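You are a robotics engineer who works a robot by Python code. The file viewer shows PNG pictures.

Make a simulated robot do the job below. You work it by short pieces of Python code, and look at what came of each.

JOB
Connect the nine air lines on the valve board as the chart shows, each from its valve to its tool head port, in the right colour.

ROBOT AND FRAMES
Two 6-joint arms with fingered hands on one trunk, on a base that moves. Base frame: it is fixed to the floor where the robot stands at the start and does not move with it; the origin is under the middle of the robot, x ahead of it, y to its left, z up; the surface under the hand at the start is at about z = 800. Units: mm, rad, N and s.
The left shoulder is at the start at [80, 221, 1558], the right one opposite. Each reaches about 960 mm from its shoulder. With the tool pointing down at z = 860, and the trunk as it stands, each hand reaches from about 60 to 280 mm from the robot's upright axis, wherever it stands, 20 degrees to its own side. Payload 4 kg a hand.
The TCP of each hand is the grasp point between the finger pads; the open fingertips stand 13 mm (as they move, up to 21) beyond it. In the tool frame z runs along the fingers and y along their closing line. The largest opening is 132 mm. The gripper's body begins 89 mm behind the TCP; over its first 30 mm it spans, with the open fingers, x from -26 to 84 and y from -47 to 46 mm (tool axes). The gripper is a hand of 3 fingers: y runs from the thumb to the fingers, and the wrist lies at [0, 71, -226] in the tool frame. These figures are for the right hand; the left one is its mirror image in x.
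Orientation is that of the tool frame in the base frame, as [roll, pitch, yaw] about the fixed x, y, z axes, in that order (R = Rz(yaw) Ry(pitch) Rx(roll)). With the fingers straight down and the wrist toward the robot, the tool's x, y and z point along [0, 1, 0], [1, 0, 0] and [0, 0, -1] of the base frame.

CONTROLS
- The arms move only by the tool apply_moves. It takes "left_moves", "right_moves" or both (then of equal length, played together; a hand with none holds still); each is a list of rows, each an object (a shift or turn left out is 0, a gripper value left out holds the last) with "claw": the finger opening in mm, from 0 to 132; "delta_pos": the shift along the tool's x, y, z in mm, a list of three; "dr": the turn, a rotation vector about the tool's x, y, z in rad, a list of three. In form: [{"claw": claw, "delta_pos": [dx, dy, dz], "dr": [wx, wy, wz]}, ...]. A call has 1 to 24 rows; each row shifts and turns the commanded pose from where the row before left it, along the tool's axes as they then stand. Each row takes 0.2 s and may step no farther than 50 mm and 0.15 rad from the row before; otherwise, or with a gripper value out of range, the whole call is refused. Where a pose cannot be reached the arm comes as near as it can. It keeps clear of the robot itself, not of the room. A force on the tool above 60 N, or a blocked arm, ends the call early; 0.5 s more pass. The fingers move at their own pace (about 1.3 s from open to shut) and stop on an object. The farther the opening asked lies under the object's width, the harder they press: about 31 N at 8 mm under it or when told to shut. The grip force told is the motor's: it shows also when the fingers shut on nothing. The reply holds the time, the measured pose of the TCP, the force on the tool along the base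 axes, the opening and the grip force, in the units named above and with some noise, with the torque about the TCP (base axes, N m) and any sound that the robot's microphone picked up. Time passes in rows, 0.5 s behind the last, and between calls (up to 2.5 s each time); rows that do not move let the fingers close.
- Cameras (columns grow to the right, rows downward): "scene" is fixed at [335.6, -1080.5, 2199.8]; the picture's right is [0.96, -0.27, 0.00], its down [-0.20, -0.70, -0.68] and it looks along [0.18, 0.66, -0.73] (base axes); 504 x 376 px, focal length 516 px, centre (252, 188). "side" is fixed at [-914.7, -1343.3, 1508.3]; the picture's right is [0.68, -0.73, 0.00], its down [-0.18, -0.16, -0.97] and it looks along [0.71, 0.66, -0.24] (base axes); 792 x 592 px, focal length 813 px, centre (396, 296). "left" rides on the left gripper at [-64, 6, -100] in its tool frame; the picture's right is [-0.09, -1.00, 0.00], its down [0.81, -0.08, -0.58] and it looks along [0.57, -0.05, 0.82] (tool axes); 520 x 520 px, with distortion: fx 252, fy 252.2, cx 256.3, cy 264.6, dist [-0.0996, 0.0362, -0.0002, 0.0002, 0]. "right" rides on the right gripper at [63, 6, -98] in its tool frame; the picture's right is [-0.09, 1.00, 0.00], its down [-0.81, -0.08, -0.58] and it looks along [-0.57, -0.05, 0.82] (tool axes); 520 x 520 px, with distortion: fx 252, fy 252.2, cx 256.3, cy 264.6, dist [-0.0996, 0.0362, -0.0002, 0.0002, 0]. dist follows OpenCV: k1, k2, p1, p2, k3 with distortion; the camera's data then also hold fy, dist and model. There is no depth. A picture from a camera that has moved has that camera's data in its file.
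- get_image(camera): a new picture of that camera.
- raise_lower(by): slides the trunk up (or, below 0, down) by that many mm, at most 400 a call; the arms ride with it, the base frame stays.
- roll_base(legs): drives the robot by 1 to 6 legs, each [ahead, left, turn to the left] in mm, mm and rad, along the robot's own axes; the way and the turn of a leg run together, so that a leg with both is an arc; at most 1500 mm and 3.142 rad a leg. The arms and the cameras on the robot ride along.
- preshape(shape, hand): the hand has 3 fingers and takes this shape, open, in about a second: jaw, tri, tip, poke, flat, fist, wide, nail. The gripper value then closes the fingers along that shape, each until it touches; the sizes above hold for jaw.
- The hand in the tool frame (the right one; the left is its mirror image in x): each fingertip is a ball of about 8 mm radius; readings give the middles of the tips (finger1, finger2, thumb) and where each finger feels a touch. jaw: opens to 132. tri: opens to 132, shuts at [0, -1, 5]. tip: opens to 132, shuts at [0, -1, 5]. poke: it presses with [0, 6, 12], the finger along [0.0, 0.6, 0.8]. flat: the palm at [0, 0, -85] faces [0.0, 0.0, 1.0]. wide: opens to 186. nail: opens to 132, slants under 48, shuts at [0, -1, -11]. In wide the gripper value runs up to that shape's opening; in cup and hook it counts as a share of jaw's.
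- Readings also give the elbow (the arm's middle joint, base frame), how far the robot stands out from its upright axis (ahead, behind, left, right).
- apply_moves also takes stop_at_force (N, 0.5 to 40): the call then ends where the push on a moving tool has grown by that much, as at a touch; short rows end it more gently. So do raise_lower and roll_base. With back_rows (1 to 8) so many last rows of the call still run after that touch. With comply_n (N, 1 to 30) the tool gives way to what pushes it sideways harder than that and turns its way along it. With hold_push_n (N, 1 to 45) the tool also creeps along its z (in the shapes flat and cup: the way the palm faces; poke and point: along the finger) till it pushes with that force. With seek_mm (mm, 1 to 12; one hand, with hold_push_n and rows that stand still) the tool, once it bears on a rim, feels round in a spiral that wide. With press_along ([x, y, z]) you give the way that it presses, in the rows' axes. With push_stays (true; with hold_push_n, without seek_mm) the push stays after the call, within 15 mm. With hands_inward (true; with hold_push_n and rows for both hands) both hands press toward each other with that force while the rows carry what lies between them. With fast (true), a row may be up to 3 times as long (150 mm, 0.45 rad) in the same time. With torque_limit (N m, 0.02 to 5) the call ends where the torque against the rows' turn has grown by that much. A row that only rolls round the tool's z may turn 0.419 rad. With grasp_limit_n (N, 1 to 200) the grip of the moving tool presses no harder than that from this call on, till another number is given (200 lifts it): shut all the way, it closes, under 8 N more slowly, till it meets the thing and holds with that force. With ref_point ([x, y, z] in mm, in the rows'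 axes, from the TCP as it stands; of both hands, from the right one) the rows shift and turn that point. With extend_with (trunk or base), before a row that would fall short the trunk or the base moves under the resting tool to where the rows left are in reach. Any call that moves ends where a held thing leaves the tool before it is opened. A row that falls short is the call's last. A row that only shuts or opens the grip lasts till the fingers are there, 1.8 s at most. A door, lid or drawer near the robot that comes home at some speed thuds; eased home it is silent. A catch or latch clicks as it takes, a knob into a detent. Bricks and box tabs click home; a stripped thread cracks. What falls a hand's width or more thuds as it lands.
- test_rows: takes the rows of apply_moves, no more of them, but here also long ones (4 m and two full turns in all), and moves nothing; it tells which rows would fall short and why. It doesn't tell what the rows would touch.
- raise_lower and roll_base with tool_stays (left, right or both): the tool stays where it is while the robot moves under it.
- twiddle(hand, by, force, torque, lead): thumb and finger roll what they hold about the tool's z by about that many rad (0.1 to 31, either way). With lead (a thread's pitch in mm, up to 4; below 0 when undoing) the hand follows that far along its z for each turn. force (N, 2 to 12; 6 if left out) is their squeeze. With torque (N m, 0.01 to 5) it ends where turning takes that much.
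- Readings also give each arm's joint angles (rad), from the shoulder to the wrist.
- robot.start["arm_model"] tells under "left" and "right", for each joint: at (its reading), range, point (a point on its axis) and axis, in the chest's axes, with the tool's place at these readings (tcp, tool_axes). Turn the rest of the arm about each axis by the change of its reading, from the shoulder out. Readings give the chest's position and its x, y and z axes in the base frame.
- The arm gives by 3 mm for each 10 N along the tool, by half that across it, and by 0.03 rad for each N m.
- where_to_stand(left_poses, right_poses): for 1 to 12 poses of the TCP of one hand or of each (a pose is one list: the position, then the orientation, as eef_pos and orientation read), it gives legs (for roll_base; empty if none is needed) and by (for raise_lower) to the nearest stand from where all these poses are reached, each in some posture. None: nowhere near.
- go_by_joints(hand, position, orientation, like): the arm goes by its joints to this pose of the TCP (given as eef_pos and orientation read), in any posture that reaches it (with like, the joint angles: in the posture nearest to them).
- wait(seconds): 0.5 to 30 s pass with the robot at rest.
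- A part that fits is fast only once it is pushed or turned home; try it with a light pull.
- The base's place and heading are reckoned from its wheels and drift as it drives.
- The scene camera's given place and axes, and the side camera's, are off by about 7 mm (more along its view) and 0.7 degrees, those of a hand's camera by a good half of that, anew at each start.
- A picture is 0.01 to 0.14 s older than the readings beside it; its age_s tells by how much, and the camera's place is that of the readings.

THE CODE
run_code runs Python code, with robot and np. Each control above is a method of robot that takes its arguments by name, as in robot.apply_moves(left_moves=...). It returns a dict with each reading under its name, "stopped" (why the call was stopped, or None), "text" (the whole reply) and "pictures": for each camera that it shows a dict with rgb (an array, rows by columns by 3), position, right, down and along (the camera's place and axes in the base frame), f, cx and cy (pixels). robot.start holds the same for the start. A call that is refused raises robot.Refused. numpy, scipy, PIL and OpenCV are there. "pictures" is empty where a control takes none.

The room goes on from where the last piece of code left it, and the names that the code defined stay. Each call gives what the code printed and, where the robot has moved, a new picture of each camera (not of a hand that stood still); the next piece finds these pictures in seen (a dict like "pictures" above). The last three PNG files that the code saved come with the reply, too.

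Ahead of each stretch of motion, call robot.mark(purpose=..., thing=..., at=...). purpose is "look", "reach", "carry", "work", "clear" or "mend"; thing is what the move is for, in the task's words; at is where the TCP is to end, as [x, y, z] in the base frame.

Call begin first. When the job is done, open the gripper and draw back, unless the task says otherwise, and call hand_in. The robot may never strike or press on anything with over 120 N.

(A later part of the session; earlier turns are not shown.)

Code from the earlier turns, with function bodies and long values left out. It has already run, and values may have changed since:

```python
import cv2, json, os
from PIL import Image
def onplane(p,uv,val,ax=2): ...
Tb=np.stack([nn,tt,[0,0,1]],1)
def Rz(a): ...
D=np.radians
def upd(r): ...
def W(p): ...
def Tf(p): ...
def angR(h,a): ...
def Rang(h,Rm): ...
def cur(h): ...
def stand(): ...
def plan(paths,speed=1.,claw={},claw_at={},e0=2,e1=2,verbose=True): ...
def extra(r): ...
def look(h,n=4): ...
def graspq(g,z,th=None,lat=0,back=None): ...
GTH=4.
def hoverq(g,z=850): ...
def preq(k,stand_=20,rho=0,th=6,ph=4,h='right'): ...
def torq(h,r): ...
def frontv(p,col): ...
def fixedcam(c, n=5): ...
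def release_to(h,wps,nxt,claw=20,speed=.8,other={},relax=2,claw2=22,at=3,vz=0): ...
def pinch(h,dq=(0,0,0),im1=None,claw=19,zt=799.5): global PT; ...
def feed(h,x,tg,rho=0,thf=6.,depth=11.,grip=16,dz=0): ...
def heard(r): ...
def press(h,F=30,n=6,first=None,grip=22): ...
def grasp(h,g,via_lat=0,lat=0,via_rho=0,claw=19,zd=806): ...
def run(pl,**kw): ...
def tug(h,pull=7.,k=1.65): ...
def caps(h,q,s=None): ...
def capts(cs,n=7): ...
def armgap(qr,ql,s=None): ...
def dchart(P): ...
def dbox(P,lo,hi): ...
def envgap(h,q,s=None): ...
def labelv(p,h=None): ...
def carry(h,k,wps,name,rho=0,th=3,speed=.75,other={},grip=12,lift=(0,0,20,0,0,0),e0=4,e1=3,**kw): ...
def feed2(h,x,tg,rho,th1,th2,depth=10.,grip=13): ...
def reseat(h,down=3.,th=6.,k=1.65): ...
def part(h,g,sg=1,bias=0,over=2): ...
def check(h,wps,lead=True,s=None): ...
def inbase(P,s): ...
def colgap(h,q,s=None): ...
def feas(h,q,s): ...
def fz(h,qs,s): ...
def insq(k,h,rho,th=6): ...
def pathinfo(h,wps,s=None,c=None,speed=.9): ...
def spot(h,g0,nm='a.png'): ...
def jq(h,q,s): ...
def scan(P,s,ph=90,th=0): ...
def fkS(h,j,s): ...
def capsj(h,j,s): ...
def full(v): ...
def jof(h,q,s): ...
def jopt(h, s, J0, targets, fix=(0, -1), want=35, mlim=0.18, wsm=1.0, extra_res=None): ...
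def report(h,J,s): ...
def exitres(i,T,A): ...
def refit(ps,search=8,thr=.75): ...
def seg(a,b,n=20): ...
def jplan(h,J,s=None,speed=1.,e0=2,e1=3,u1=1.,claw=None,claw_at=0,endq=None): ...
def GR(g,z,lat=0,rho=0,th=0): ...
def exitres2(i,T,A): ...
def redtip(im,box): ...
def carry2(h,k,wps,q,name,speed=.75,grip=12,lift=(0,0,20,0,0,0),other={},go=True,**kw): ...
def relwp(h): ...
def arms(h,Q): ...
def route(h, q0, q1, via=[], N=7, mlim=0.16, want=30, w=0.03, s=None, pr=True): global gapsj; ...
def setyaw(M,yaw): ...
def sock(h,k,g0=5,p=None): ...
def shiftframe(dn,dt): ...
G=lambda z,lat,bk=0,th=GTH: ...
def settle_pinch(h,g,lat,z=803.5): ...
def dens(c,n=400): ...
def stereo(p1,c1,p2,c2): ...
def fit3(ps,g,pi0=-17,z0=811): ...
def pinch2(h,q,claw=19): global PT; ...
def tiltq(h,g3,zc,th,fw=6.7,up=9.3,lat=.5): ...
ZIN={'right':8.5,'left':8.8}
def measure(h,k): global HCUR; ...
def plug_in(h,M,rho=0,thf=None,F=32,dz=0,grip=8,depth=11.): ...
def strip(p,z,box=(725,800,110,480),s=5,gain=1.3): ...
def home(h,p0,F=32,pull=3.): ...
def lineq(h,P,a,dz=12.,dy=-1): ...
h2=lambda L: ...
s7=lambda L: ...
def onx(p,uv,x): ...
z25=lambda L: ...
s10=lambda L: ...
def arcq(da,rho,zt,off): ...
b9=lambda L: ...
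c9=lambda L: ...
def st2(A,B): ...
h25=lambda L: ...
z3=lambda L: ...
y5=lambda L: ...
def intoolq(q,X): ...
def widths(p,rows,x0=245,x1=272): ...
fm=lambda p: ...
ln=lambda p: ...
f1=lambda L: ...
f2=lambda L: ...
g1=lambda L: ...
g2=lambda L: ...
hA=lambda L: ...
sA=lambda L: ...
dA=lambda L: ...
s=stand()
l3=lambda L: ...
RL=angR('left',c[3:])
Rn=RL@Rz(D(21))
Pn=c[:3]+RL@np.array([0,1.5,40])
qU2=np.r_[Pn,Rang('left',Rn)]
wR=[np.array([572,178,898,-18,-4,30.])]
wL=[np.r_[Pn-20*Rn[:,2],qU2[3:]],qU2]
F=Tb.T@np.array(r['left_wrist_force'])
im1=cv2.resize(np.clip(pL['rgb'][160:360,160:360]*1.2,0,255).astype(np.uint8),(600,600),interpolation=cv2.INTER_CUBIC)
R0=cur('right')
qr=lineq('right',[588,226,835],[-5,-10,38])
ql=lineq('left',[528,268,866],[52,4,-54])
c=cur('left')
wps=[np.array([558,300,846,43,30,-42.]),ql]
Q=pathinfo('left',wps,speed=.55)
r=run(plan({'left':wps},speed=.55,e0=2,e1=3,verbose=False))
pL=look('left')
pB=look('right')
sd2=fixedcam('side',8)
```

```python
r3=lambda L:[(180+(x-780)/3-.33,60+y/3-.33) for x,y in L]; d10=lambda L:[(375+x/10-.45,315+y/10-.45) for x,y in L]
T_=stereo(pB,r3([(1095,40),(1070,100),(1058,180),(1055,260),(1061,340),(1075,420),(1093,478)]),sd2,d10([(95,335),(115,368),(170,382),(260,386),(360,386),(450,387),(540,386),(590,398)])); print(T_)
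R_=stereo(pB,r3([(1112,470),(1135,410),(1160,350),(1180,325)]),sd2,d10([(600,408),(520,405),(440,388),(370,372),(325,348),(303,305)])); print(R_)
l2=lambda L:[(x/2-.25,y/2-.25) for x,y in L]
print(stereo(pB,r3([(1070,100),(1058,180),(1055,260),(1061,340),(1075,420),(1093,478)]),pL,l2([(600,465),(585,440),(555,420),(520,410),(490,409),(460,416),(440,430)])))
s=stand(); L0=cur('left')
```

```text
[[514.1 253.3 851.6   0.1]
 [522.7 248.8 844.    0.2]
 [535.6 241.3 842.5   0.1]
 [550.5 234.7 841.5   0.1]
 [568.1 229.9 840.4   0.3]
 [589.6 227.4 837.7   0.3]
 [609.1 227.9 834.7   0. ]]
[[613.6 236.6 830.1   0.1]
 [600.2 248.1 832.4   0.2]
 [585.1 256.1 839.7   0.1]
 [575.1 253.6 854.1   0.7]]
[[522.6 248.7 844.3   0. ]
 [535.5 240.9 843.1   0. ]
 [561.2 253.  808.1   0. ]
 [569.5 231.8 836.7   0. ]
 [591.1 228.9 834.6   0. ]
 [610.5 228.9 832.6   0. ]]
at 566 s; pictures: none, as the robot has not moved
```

```python
qr=lineq('right',[582,229,837],[-6,-7,48],dz=14.5); axR=angR('right',qr[3:])[:,2]
wps=[np.r_[qr[:3]-42*axR,qr[3:]+[-2,0,-3]],np.r_[qr[:3]-18*axR,qr[3:]],qr]
Q=pathinfo('right',wps,speed=.5); g_=min(armgap(q,L0) for q in Q); print(g_)
if g_[0]>10:
    robot.mark(purpose='reach',thing='yellow air line from valve 7: its tail near the plug',at=W(qr[:3]).tolist())
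    r=run(plan({'right':wps},speed=.5,e0=1,e1=3,claw={'right':14},verbose=False)); extra(r); print(cur('right').round(1),qr.round(1),(Tb.T@np.array(r['right_wrist_force'])).round(1),r['right_fingertips'])
    pB=look('right'); pL=look('left')
    Image.fromarray(np.hstack([cv2.resize(np.clip(pL['rgb'][90:350,90:350]*1.2,0,255).astype(np.uint8),(780,780),interpolation=cv2.INTER_CUBIC),cv2.resize(np.clip(pB['rgb'][100:360,140:400]*1.2,0,255).astype(np.uint8),(780,780),interpolation=cv2.INTER_CUBIC)])).save('a.png')
```

```text
margin [0.37, 0.4, 0.45, 0.49, 0.55, 0.61, 0.68, 0.72, 0.74]
env [177, 176, 174, 169, 163, 153, 144, 141, 139]
col [105, 106, 109, 113, 119, 125, 131, 134, 135]
(13, 'f2', 'f2')
  > right joints allow a turn about the tool's z of: [1.745, -1.222]
[581.7 240.6 830.7  -5.6  -6.8  48.1] [581.4 240.5 828.1  -6.   -7.   48. ] [0.8 0.1 0.5] [[12.4, 14.6, -10.9], [-11.5, 15.4, -10.9], [0.1, -16.0, -11.5]]
at 569 s; pictures: scene, right, side, a.png
```

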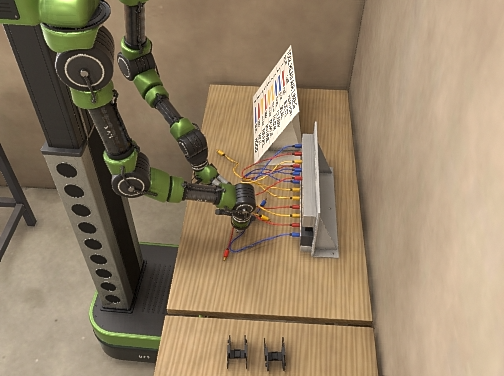

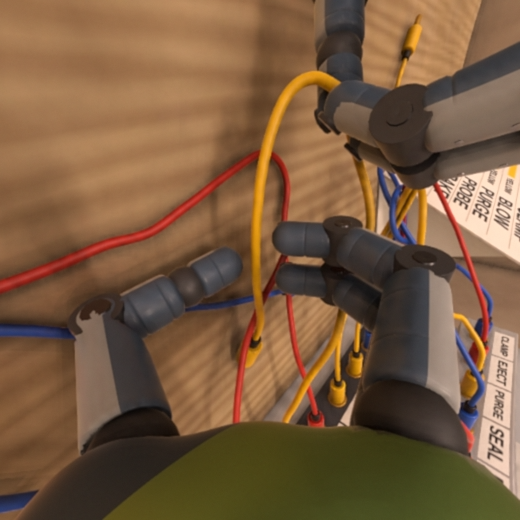

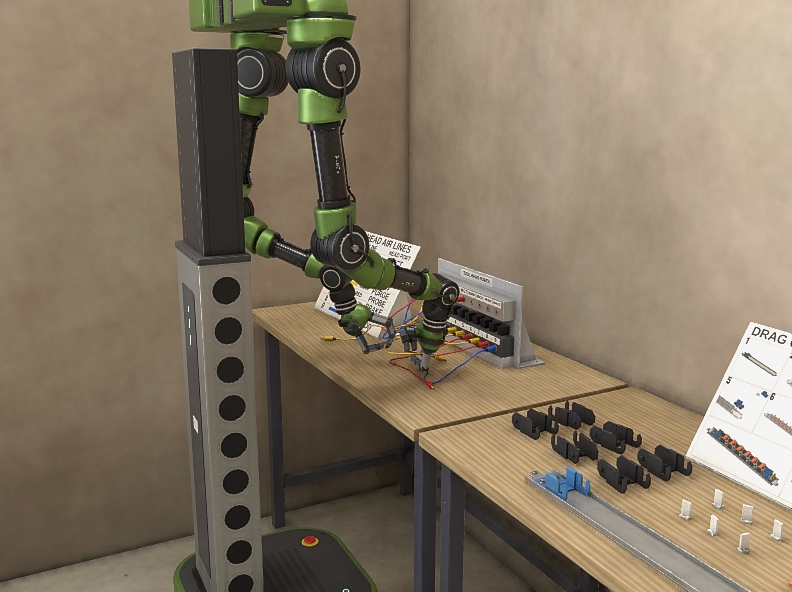

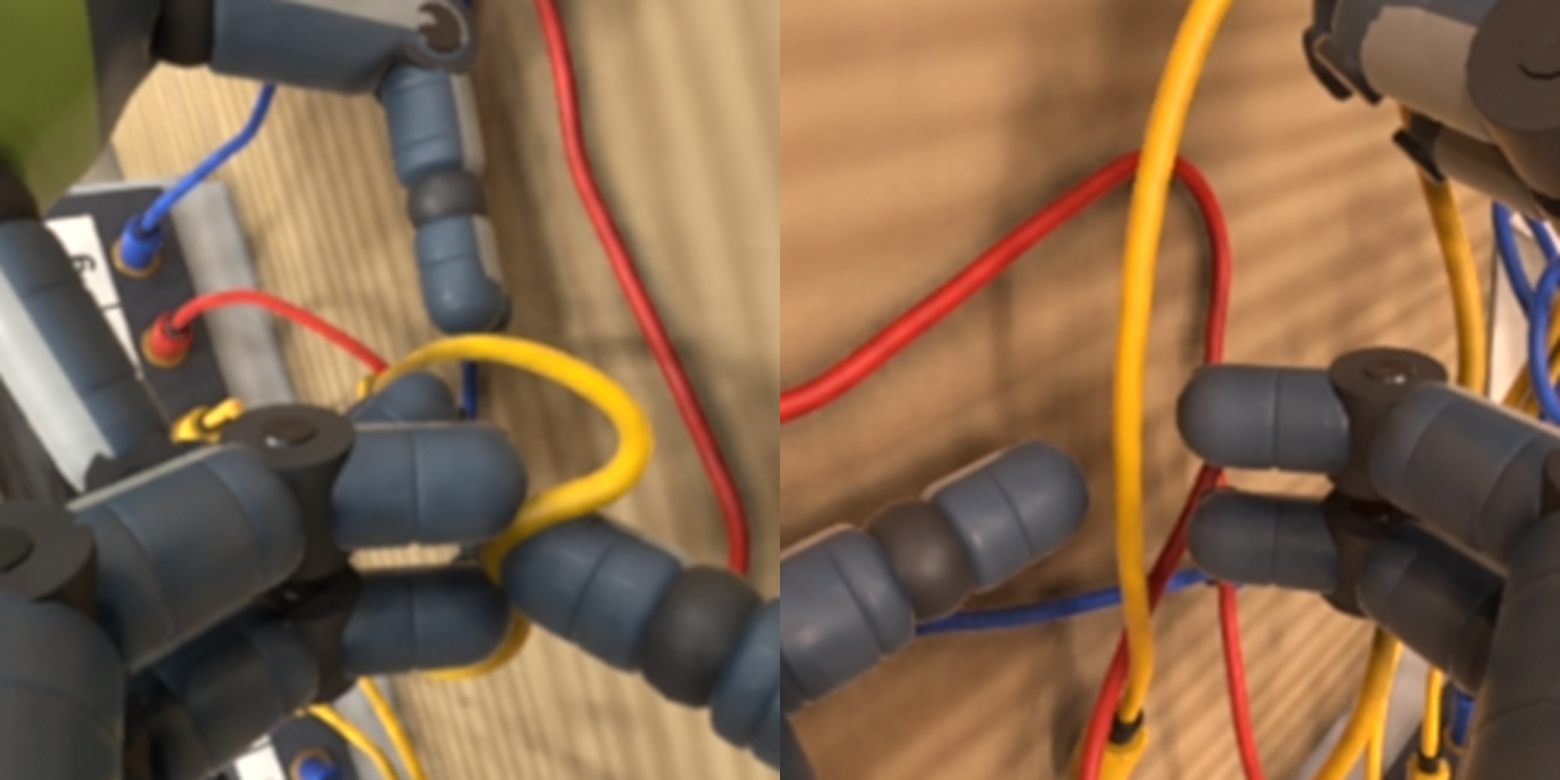

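```python
r=upd(robot.apply_moves(right_moves=[{'delta_pos':[0,-1,4]},{'claw':0},{}],grasp_limit_n=7)); extra(r); print(r['right_fingertips'],r['right_grip_width'],(Tb.T@np.array(r['right_wrist_force'])).round(1))
pB=look('right'); pL=look('left')
Image.fromarray(np.hstack([cv2.resize(np.clip(pL['rgb'][90:350,90:350]*1.2,0,255).astype(np.uint8),(780,780),interpolation=cv2.INTER_CUBIC),cv2.resize(np.clip(pB['rgb'][120:380,140:400]*1.2,0,255).astype(np.uint8),(780,780),interpolation=cv2.INTER_CUBIC)])).save('a.png')
```

```text
> left_mean force: [0.09, -0.52, -0.02]
  > right_mean force: [0.05, 0.49, 0.45]
  > right joints allow a turn about the tool's z of: [1.745, -1.222]
[[12.1, 6.9, -10.3], [-12.1, 7.2, -9.9], [0.3, -7.2, -10.8]] 0.3 [-0.4 -0.3 -0.1]
at 570 s; pictures: scene, right, side, a.png
```

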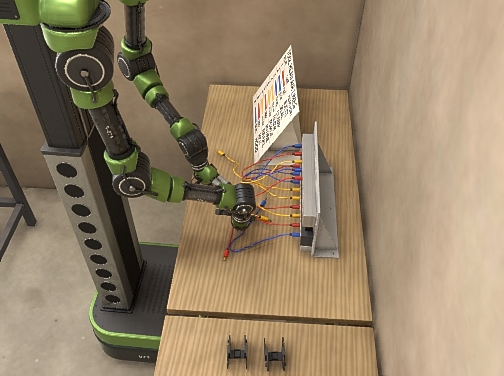

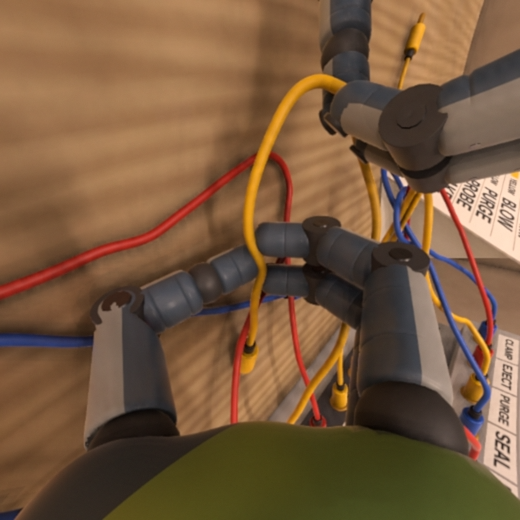

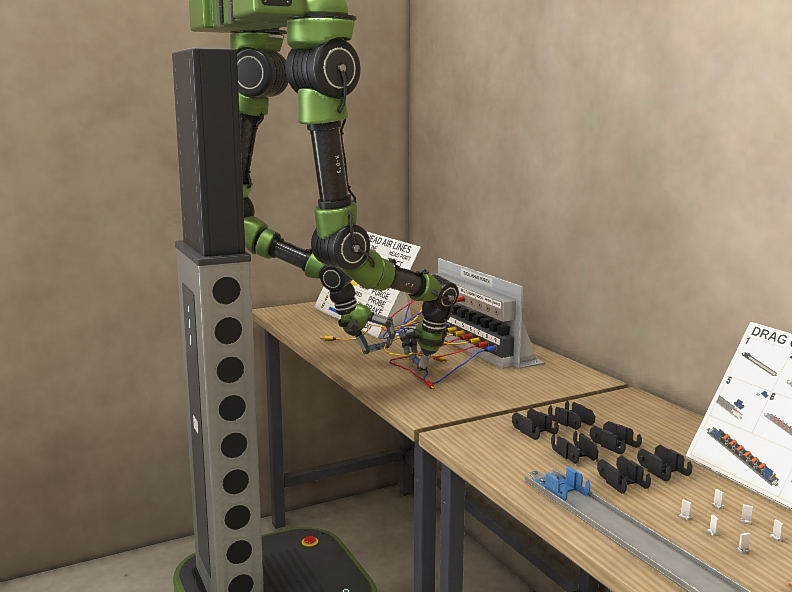

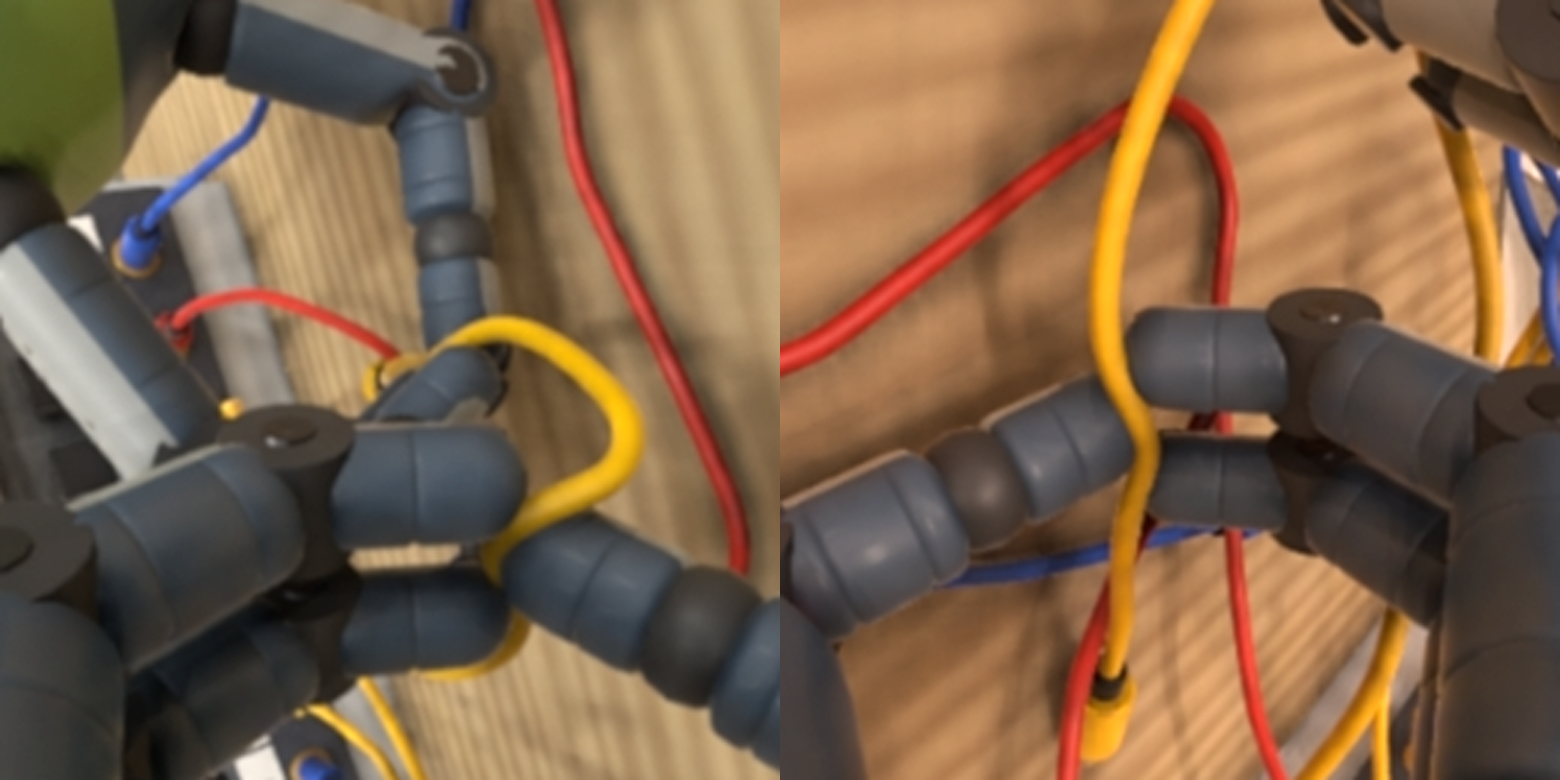

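```python
c=cur('left'); axL=angR('left',c[3:])[:,2]; s=stand()
wL=[np.r_[c[:3]-45*axL,c[3:]],np.array([478,400,905,90,4,-36.]),np.array([480,490,885,120,4,-22.]),np.array([486,538,856,134,4,-16.])]
wR=[np.array(x,float) for x in ([562,222,846,-10,0,44],[522,196,868,-28,8,34],[497,180,878,-62,14,20])]
pl=plan({'left':wL,'right':wR},speed=.75,e0=2,e1=3)
print([armgap(a,b)[0] for a,b in zip(pl['right'][0],pl['left'][0])]); print([feas('left',q,s)[1:] for q in pl['left'][0]][::2])
```

```text
left rows 19 margins [0.73, 0.68, 0.6, 0.58, 0.57, 0.57, 0.57, 0.58, 0.54, 0.49, 0.44, 0.4, 0.37, 0.33, 0.3, 0.27, 0.26, 0.25, 0.25]
right rows 19 margins [0.74, 0.74, 0.73, 0.72, 0.71, 0.7, 0.67, 0.64, 0.6, 0.55, 0.5, 0.45, 0.39, 0.34, 0.28, 0.23, 0.2, 0.18, 0.17]
[18, 32, 57, 72, 85, 97, 103, 100, 99, 103, 102, 102, 107, 116, 129, 145, 160, 170, 176]
[(222, 150), (224, 159), (208, 158), (192, 159), (176, 157), (157, 137), (141, 99), (129, 63), (114, 42), (105, 43)]
at 570 s; pictures: none, as the robot has not moved
```

```python
robot.mark(purpose='mend',thing='yellow air line from valve 7: draw its plug out of the red loop',at=W(wR[-1][:3]).tolist())
r=upd(robot.apply_moves(left_moves=[{'claw':22}])); extra(r)
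r=run(plan({'left':wL,'right':wR},speed=.75,e0=2,e1=3,verbose=False)); extra(r); print(cur('right').round(1),(Tb.T@np.array(r['right_wrist_force'])).round(1),r['right_fingertips'])
sc=fixedcam('scene',8); sd2=fixedcam('side',8); pB=look('right')
Image.fromarray(np.hstack([cv2.resize(sc['rgb'][150:280,185:315],(780,780),interpolation=cv2.INTER_CUBIC),cv2.resize(sd2['rgb'][280:410,360:490],(780,780),interpolation=cv2.INTER_CUBIC)])).save('a.png')
```

```text
> left_mean force: [0.24, -0.18, 0.01]
  > right_mean force: [0.01, 0.41, 0.31]
  > left joints allow a turn about the tool's z of: [3.142, -2.618]
  > left joints allow a turn about the tool's z of: [3.84, -0.524]
  > right joints allow a turn about the tool's z of: [2.443, -3.316]
[496.3 181.9 877.8 -62.   13.9  20.2] [ 1.5 -0.2 -0.3] [[11.7, 6.4, -9.7], [-12.7, 5.6, -10.9], [0.1, -5.5, -12.1]]
at 576 s; pictures: scene, right, left, side, a.png
```

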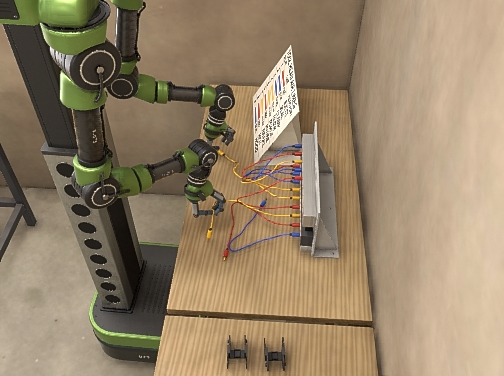

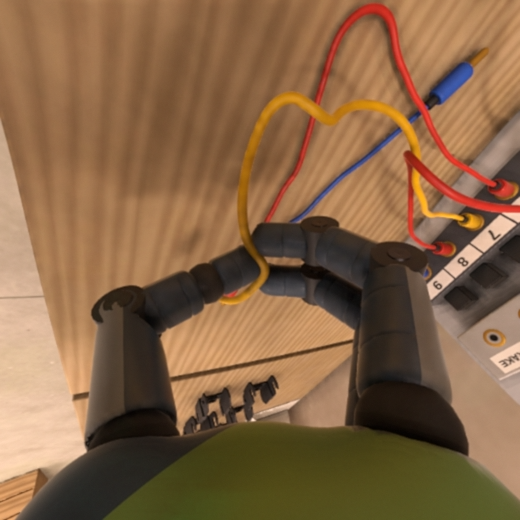

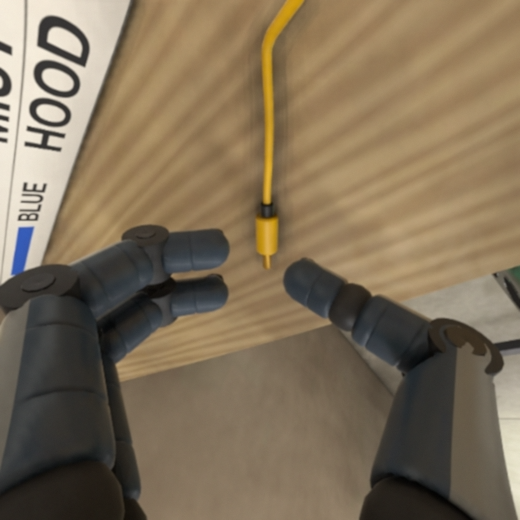

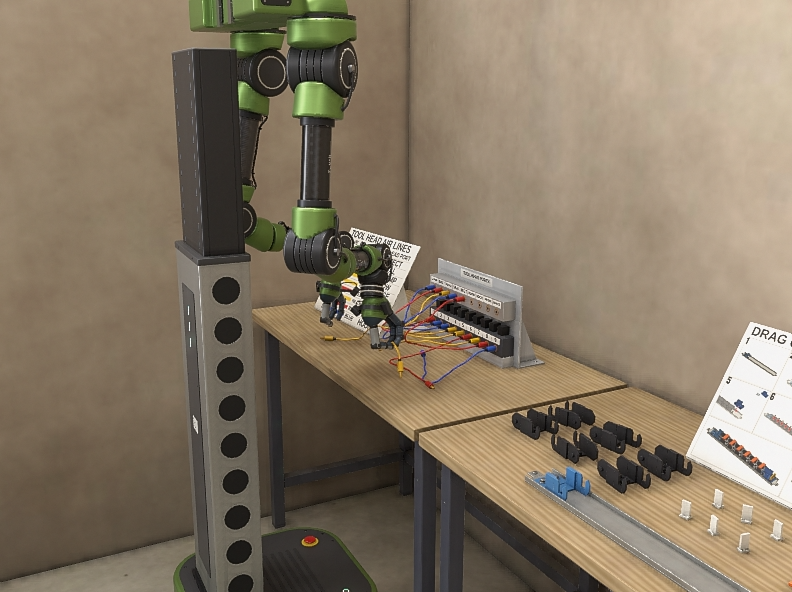

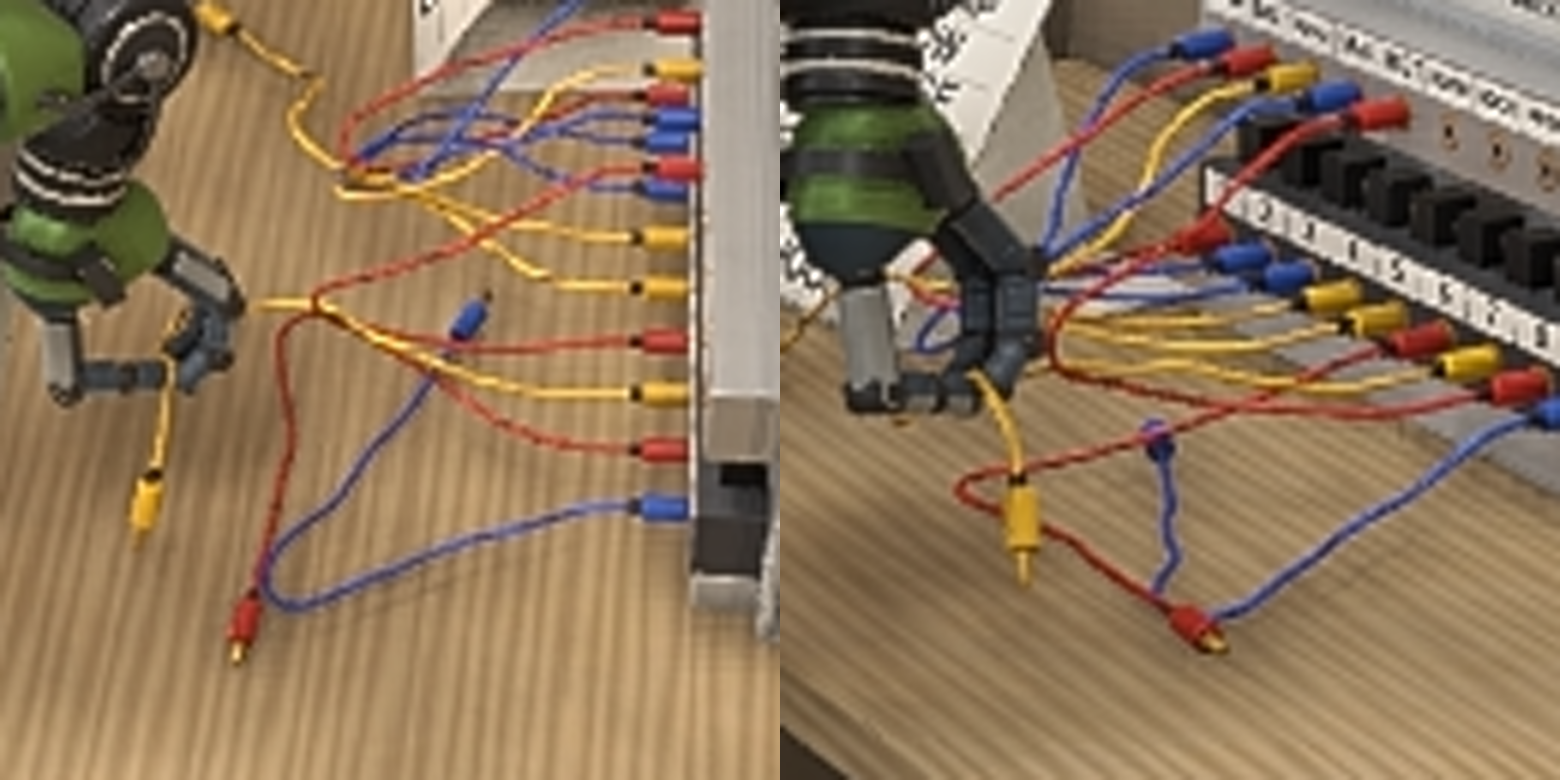

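```python
wps=[np.array(x,float) for x in ([493,170,852,-68,14,16],[495,176,826,-72,8,8],[497,184,810,-74,4,3])]
robot.mark(purpose='mend',thing='yellow air line from valve 7: lay its plug on the free table',at=W(wps[-1][:3]).tolist())
r=run(plan({'right':wps},speed=.5,e0=2,e1=3,verbose=False)); extra(r); print(cur('right').round(1))
r=upd(robot.apply_moves(right_moves=[{'claw':8},{'claw':22}])); extra(r)
pB=look('right'); sc=fixedcam('scene',8); sd2=fixedcam('side',8)
Image.fromarray(np.hstack([cv2.resize(sc['rgb'][150:280,185:315],(780,780),interpolation=cv2.INTER_CUBIC),cv2.resize(sd2['rgb'][280:410,360:490],(780,780),interpolation=cv2.INTER_CUBIC)])).save('a.png')
```

```text
> right joints allow a turn about the tool's z of: [2.618, -3.316]
[498.5 182.1 810.  -74.1   4.2   2.9]
  > left_mean force: [0.12, -0.09, -0.08]
  > right_mean force: [0.3, 0.04, -0.23]
  > right joints allow a turn about the tool's z of: [2.618, -3.316]
at 581 s; pictures: scene, right, side, a.png
```

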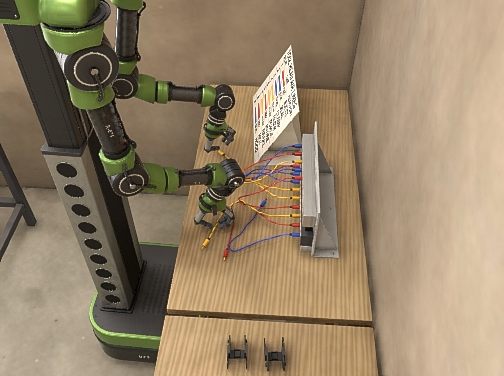

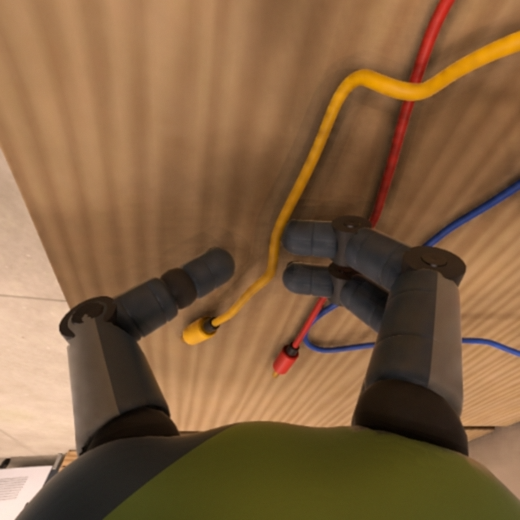

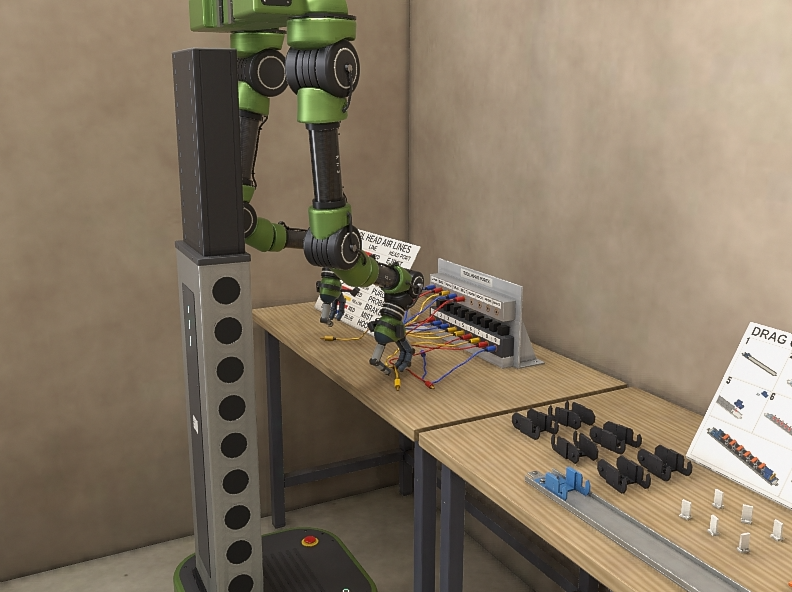

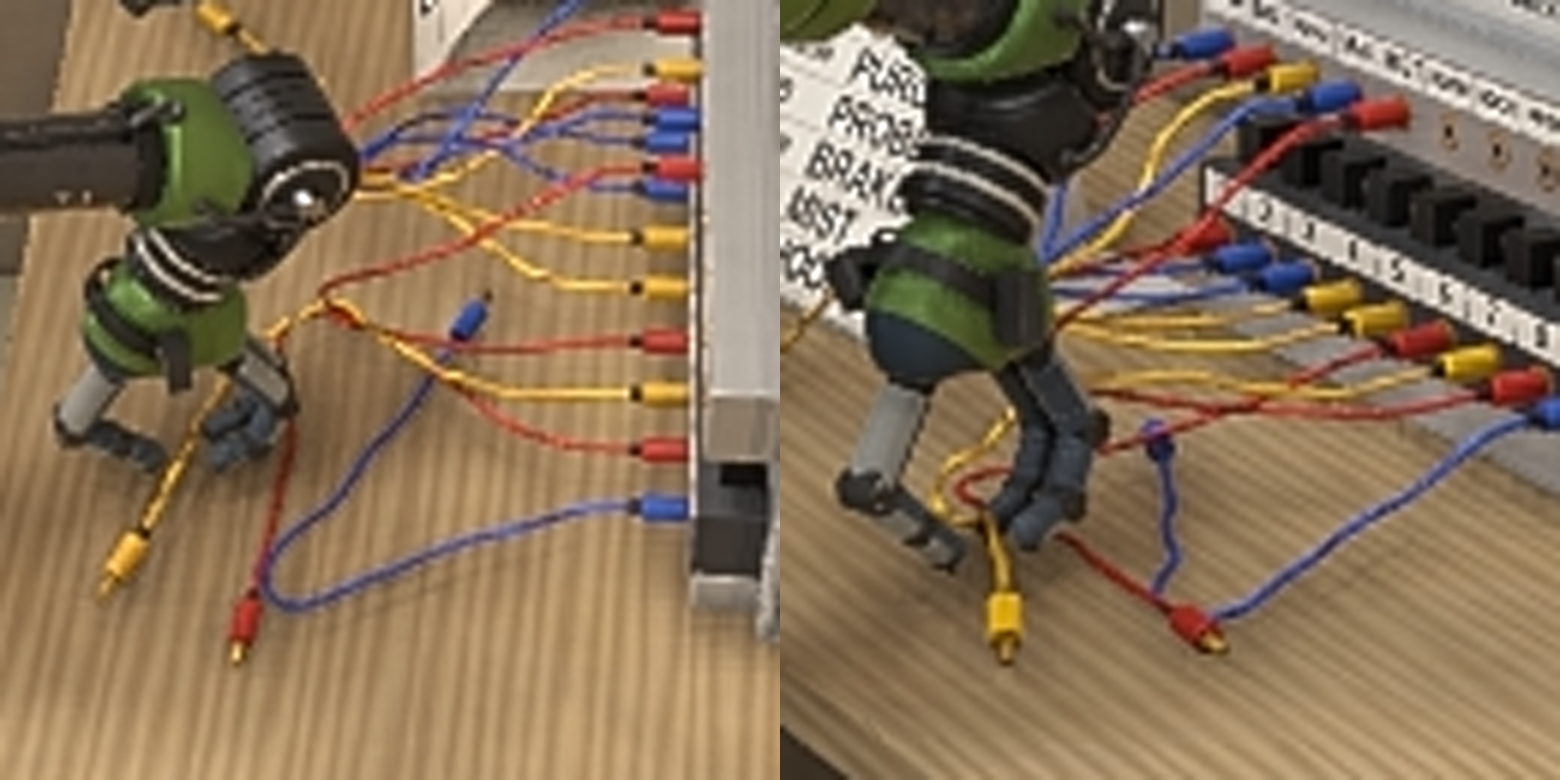

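```python
X=Tf(onplane(pB,(198,332),807)); print(X)
qh=hoverq((X[0],X[1],-115),846)+[0,0,0,0,0,5]
wps=[np.array([501,178,838,-80,4,5.]),qh]
pathinfo('right',wps,speed=.7)
robot.mark(purpose='reach',thing='yellow air line from valve 7: its free plug',at=W([X[0],X[1],800]).tolist())
r=run(plan({'right':wps},speed=.7,e0=2,e1=2,claw={'right':19},claw_at={'right':4},verbose=False)); extra(r)
g,p=spot('right',(X[0],X[1],-115))
```

```text
[468.151 105.68  807.   ]
margin [0.1, 0.07, 0.06, 0.07, 0.07, 0.08, 0.1, 0.11, 0.12, 0.13]
env [183, 189, 190, 192, 195, 200, 206, 213, 218, 221]
col [113, 110, 109, 107, 105, 102, 98, 94, 91, 90]
  > right joints allow a turn about the tool's z of: [2.094, -0.524]
hand [ 471.8  110.1  845.5 -114.9    3.8    4.5] plug [ 478.8  110.8  807.  -131.7] 0.41 79
at 583 s; pictures: scene, right, side, a.png
```

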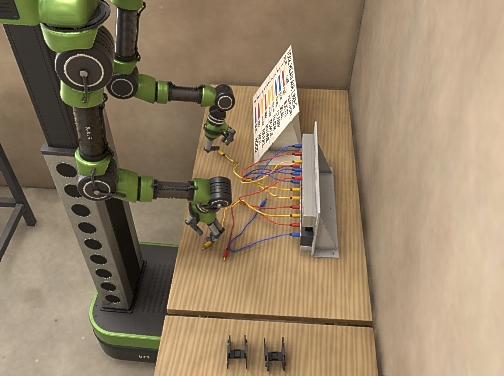

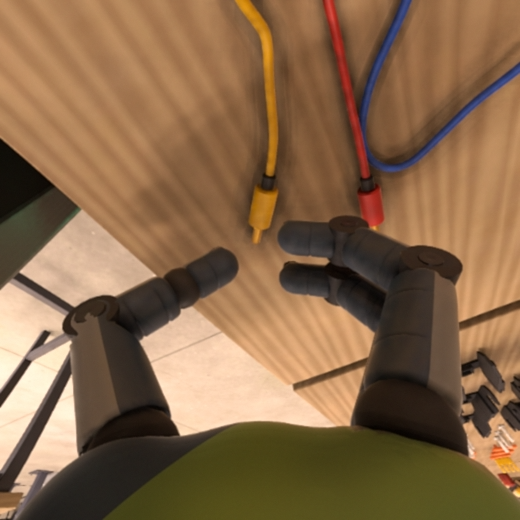

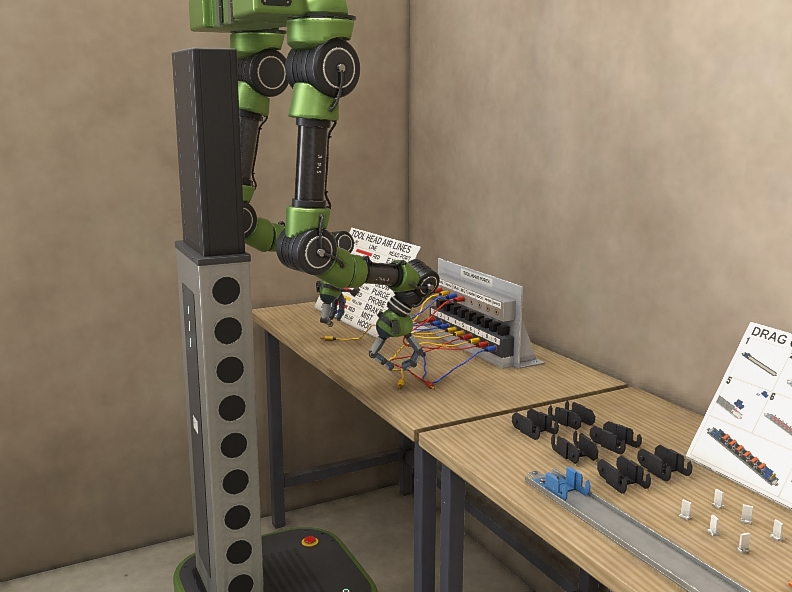

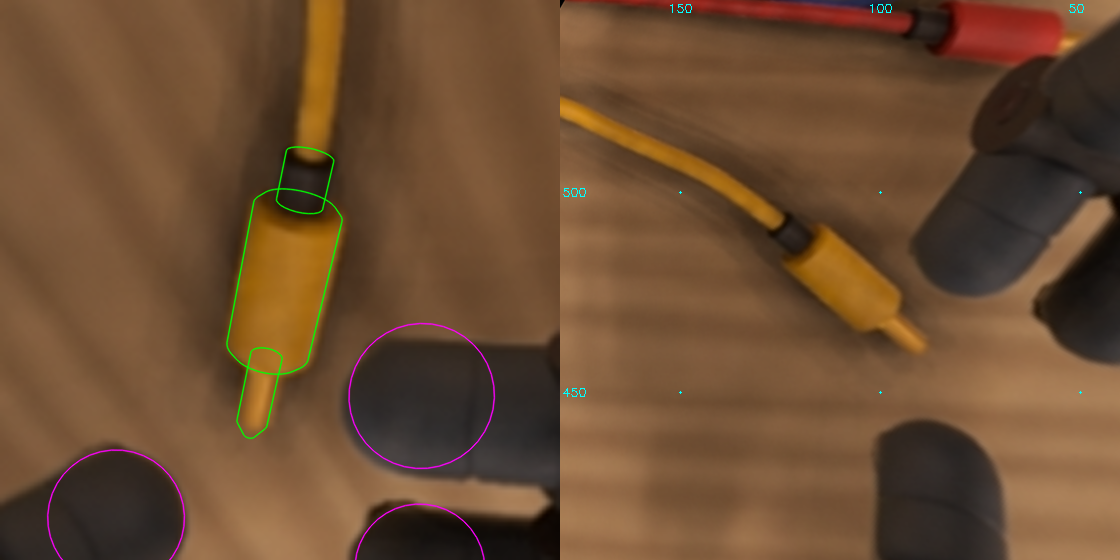

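```python
print(feas('right',graspq(g,800,th=GTH),stand()),feas('right',graspq(g,824,th=GTH),stand()))
ok=grasp('right',g,lat=.5,via_rho=1); print(ok)
```

```text
(np.float64(0.27), 191, 105) (np.float64(0.2), 197, 99)
down [ 484.8  115.7  806.  -131.7    4.2    0.4] plug [ 478.3  111.6  807.  -130.8] 0.28 84 fix [-1.4  1.1  0. ] F [0.2 0.2 0.1] None
stand z 798.6 F [-1.4, 1.0, 6.0] [None, None, [5.4, -16.2, -1.8]]
shut [ 484.   115.6  797.9 -131.8    4.     0.3] w 8.6 gf 8.0 F [0.2, -0.8, 1.2] [[11.9, 11.9, -10.7], [-11.9, 11.7, -11.1], [0.1, -13.2, -13.5]] [[9.8, 6.3, -11.6], [-10.3, 6.9, -9.6], [1.0, -7.5, -8.9]] None
True
at 588 s; pictures: scene, right, side, a.png
```

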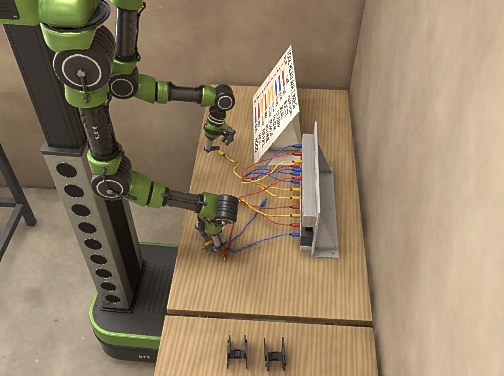

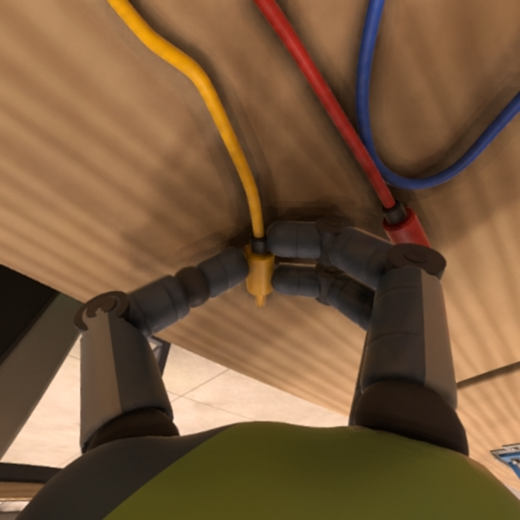

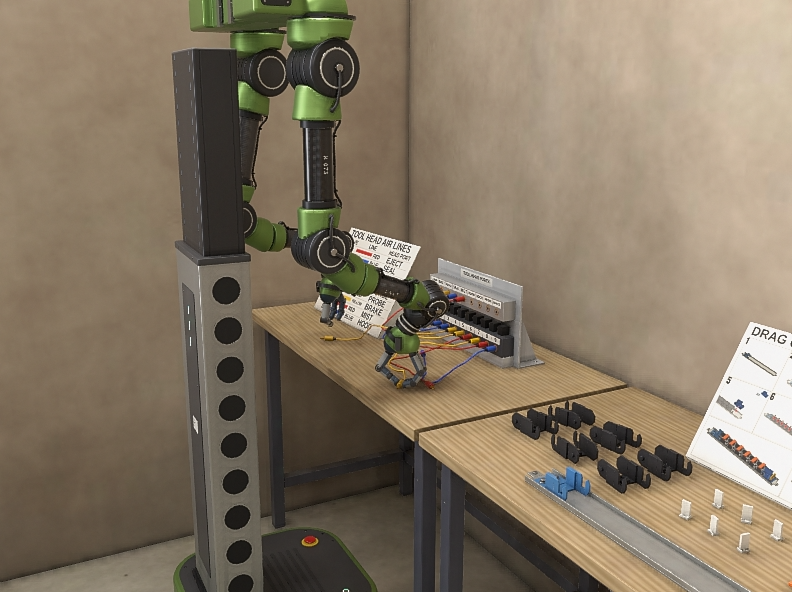

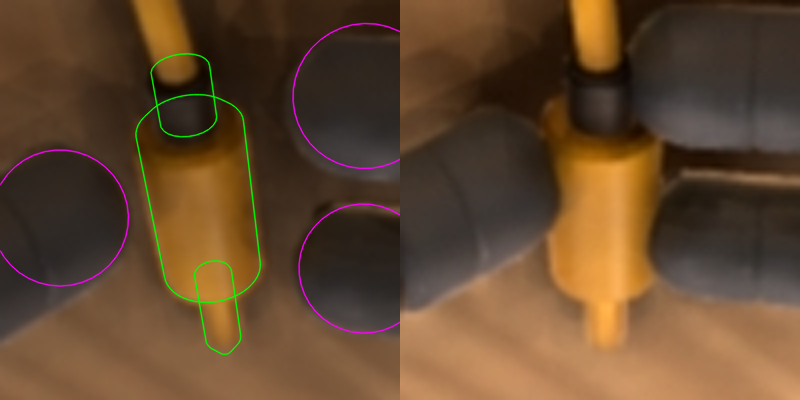

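```python
qp=preq('u9',rho=-12); print(qp,feas('right',insq('u9','right',-12),stand()))
wp=[[540,96,858,-108,6,10],[622,92,905,-72,10,6],[686,112,932,-30,10,-5]]
carry2('right','u9',wp,qp,'yellow air line from valve 7 to BRAKE',speed=.85,grip=8,lift=(4,0,20,3,1,3),go=False)
```

```text
[726.916 130.071 940.491   4.      6.    -12.   ] (np.float64(0.35), 5, 171)
margin [0.26, 0.23, 0.18, 0.14, 0.09, 0.04, -0.01, -0.05, -0.07, -0.09, -0.09, -0.09, -0.08, -0.07, -0.05, -0.02, 0.02, 0.07, 0.12, 0.17, 0.23, 0.27, 0.29]
env [195, 195, 192, 186, 177, 159, 142, 126, 111, 99, 89, 80, 72, 66, 61, 56, 53, 50, 48, 46, 45, 42, 40]
col [102, 100, 101, 104, 109, 117, 127, 136, 146, 154, 161, 165, 166, 167, 167, 167, 167, 167, 167, 167, 167, 167, 167]
arms (213, 'wrist', 'wrist')
at 588 s; pictures: none, as the robot has not moved
```

```python
wp=[[540,96,852,-106,2,24],[622,90,898,-66,4,26],[686,112,930,-24,8,6]]
carry2('right','u9',wp,qp,'yellow air line from valve 7 to BRAKE',speed=.9,grip=8,lift=(4,0,20,3,0,5),go=False)
```

```text
margin [0.28, 0.28, 0.3, 0.34, 0.37, 0.37, 0.34, 0.31, 0.29, 0.27, 0.26, 0.26, 0.24, 0.21, 0.18, 0.15, 0.14, 0.15, 0.17, 0.19, 0.22, 0.26, 0.28, 0.29]
env [198, 206, 216, 217, 208, 195, 180, 165, 151, 137, 125, 113, 102, 92, 83, 76, 69, 63, 58, 53, 50, 46, 42, 40]
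col [100, 95, 92, 91, 90, 89, 89, 91, 94, 98, 103, 109, 118, 130, 141, 151, 161, 165, 166, 166, 167, 167, 167, 167]
arms (213, 'wrist', 'wrist')
at 588 s; pictures: none, as the robot has not moved
```

```python
ZIN['right']=9.0
M=carry2('right','u9',wp,qp,'yellow air line from valve 7 to BRAKE',speed=.9,grip=8,lift=(4,0,20,3,0,5))
```

```text
margin [0.28, 0.28, 0.3, 0.34, 0.37, 0.37, 0.34, 0.31, 0.29, 0.27, 0.26, 0.26, 0.24, 0.21, 0.18, 0.15, 0.14, 0.15, 0.17, 0.19, 0.22, 0.26, 0.28, 0.29]
env [198, 206, 216, 217, 208, 195, 180, 165, 151, 137, 125, 113, 102, 92, 83, 76, 69, 63, 58, 53, 50, 46, 42, 40]
col [100, 95, 92, 91, 90, 89, 89, 91, 94, 98, 103, 109, 118, 130, 141, 151, 161, 165, 166, 166, 167, 167, 167, 167]
arms (213, 'wrist', 'wrist')
w 8.3 gf 7.7 F [0.2, 0.2, -0.7] None
pose [725.1 130.2 940.3   4.    6.1 -12. ] plug in hand [ 5.7 -0.2  9. ] [-3.6 -6.2] 0.32 59 free fit [ 5.3 -0.2  9.7] [-3.6 -7.2] board [-3.1  0.3  1.1] {'u6': 0.89, 'u8': 0.88, 'u9': 0.93} tip-socket [-21.5   0.1  -1. ] touch [[11.0, 6.3, -11.4], [-11.0, 6.3, -9.3], [-0.4, -5.6, -11.2]]
at 594 s; pictures: scene, right, side, a.png
```

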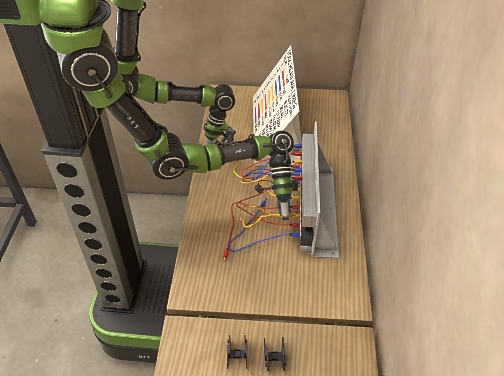

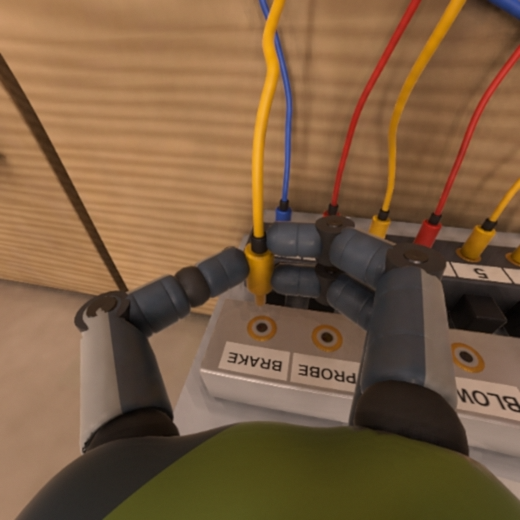

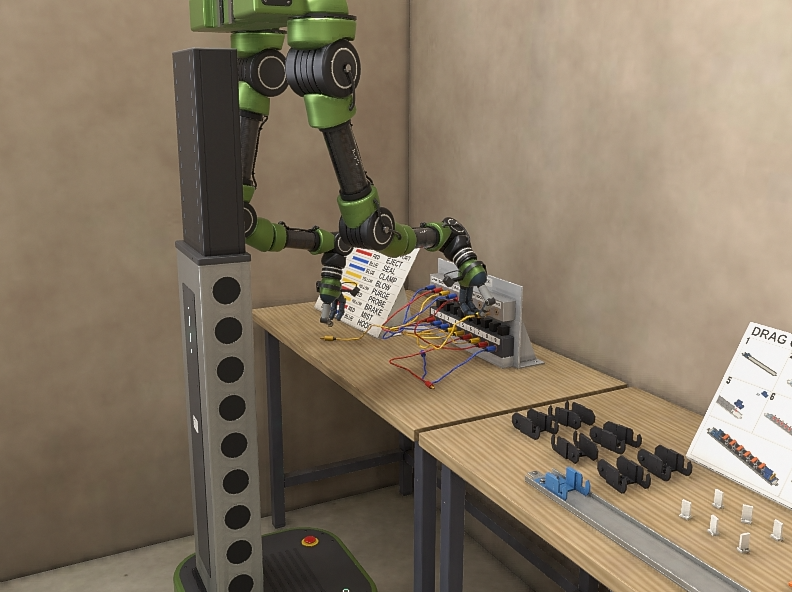

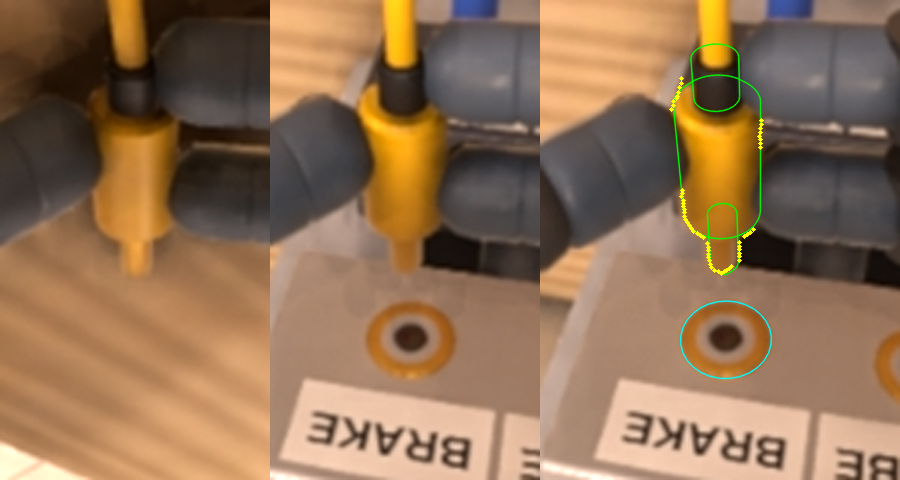

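```python
r=plug_in('right',M,rho=-12,thf=7.5)
```

```text
fed [756.8 130.6 941.8   4.    6.4 -12.6] aim [757.7 130.3 941.7   3.7   6.7 -12.4] F [-5.5  1.3  0.3] [ 0.01 -0.05  0.05] w 8.4 gf 7.6 [[8.8, 5.5, -10.9], [-11.1, 7.4, -10.0], [-0.1, -5.9, -9.9]] None
depth 11.4 []
pressed [764.3 129.5 939.6   4.3   6.2 -12.9] F [-30.5   2.3   2.1] [ 0.   -0.32  0.24] w 8.6 gf 21.8 [[8.9, 8.4, -10.8], [-12.8, 8.1, -11.5], [0.0, -4.8, -11.7]] None ['heard: snap'] label 329.8
tug 20.3 [761.3 129.9 940.1   3.8   6.8 -12.5] moved -3.0 F [ 7.1 -0.6 -0.9] w 8.5 gf 22.1 None [] label 332.0
at 599 s; pictures: scene, right, side, a.png
```

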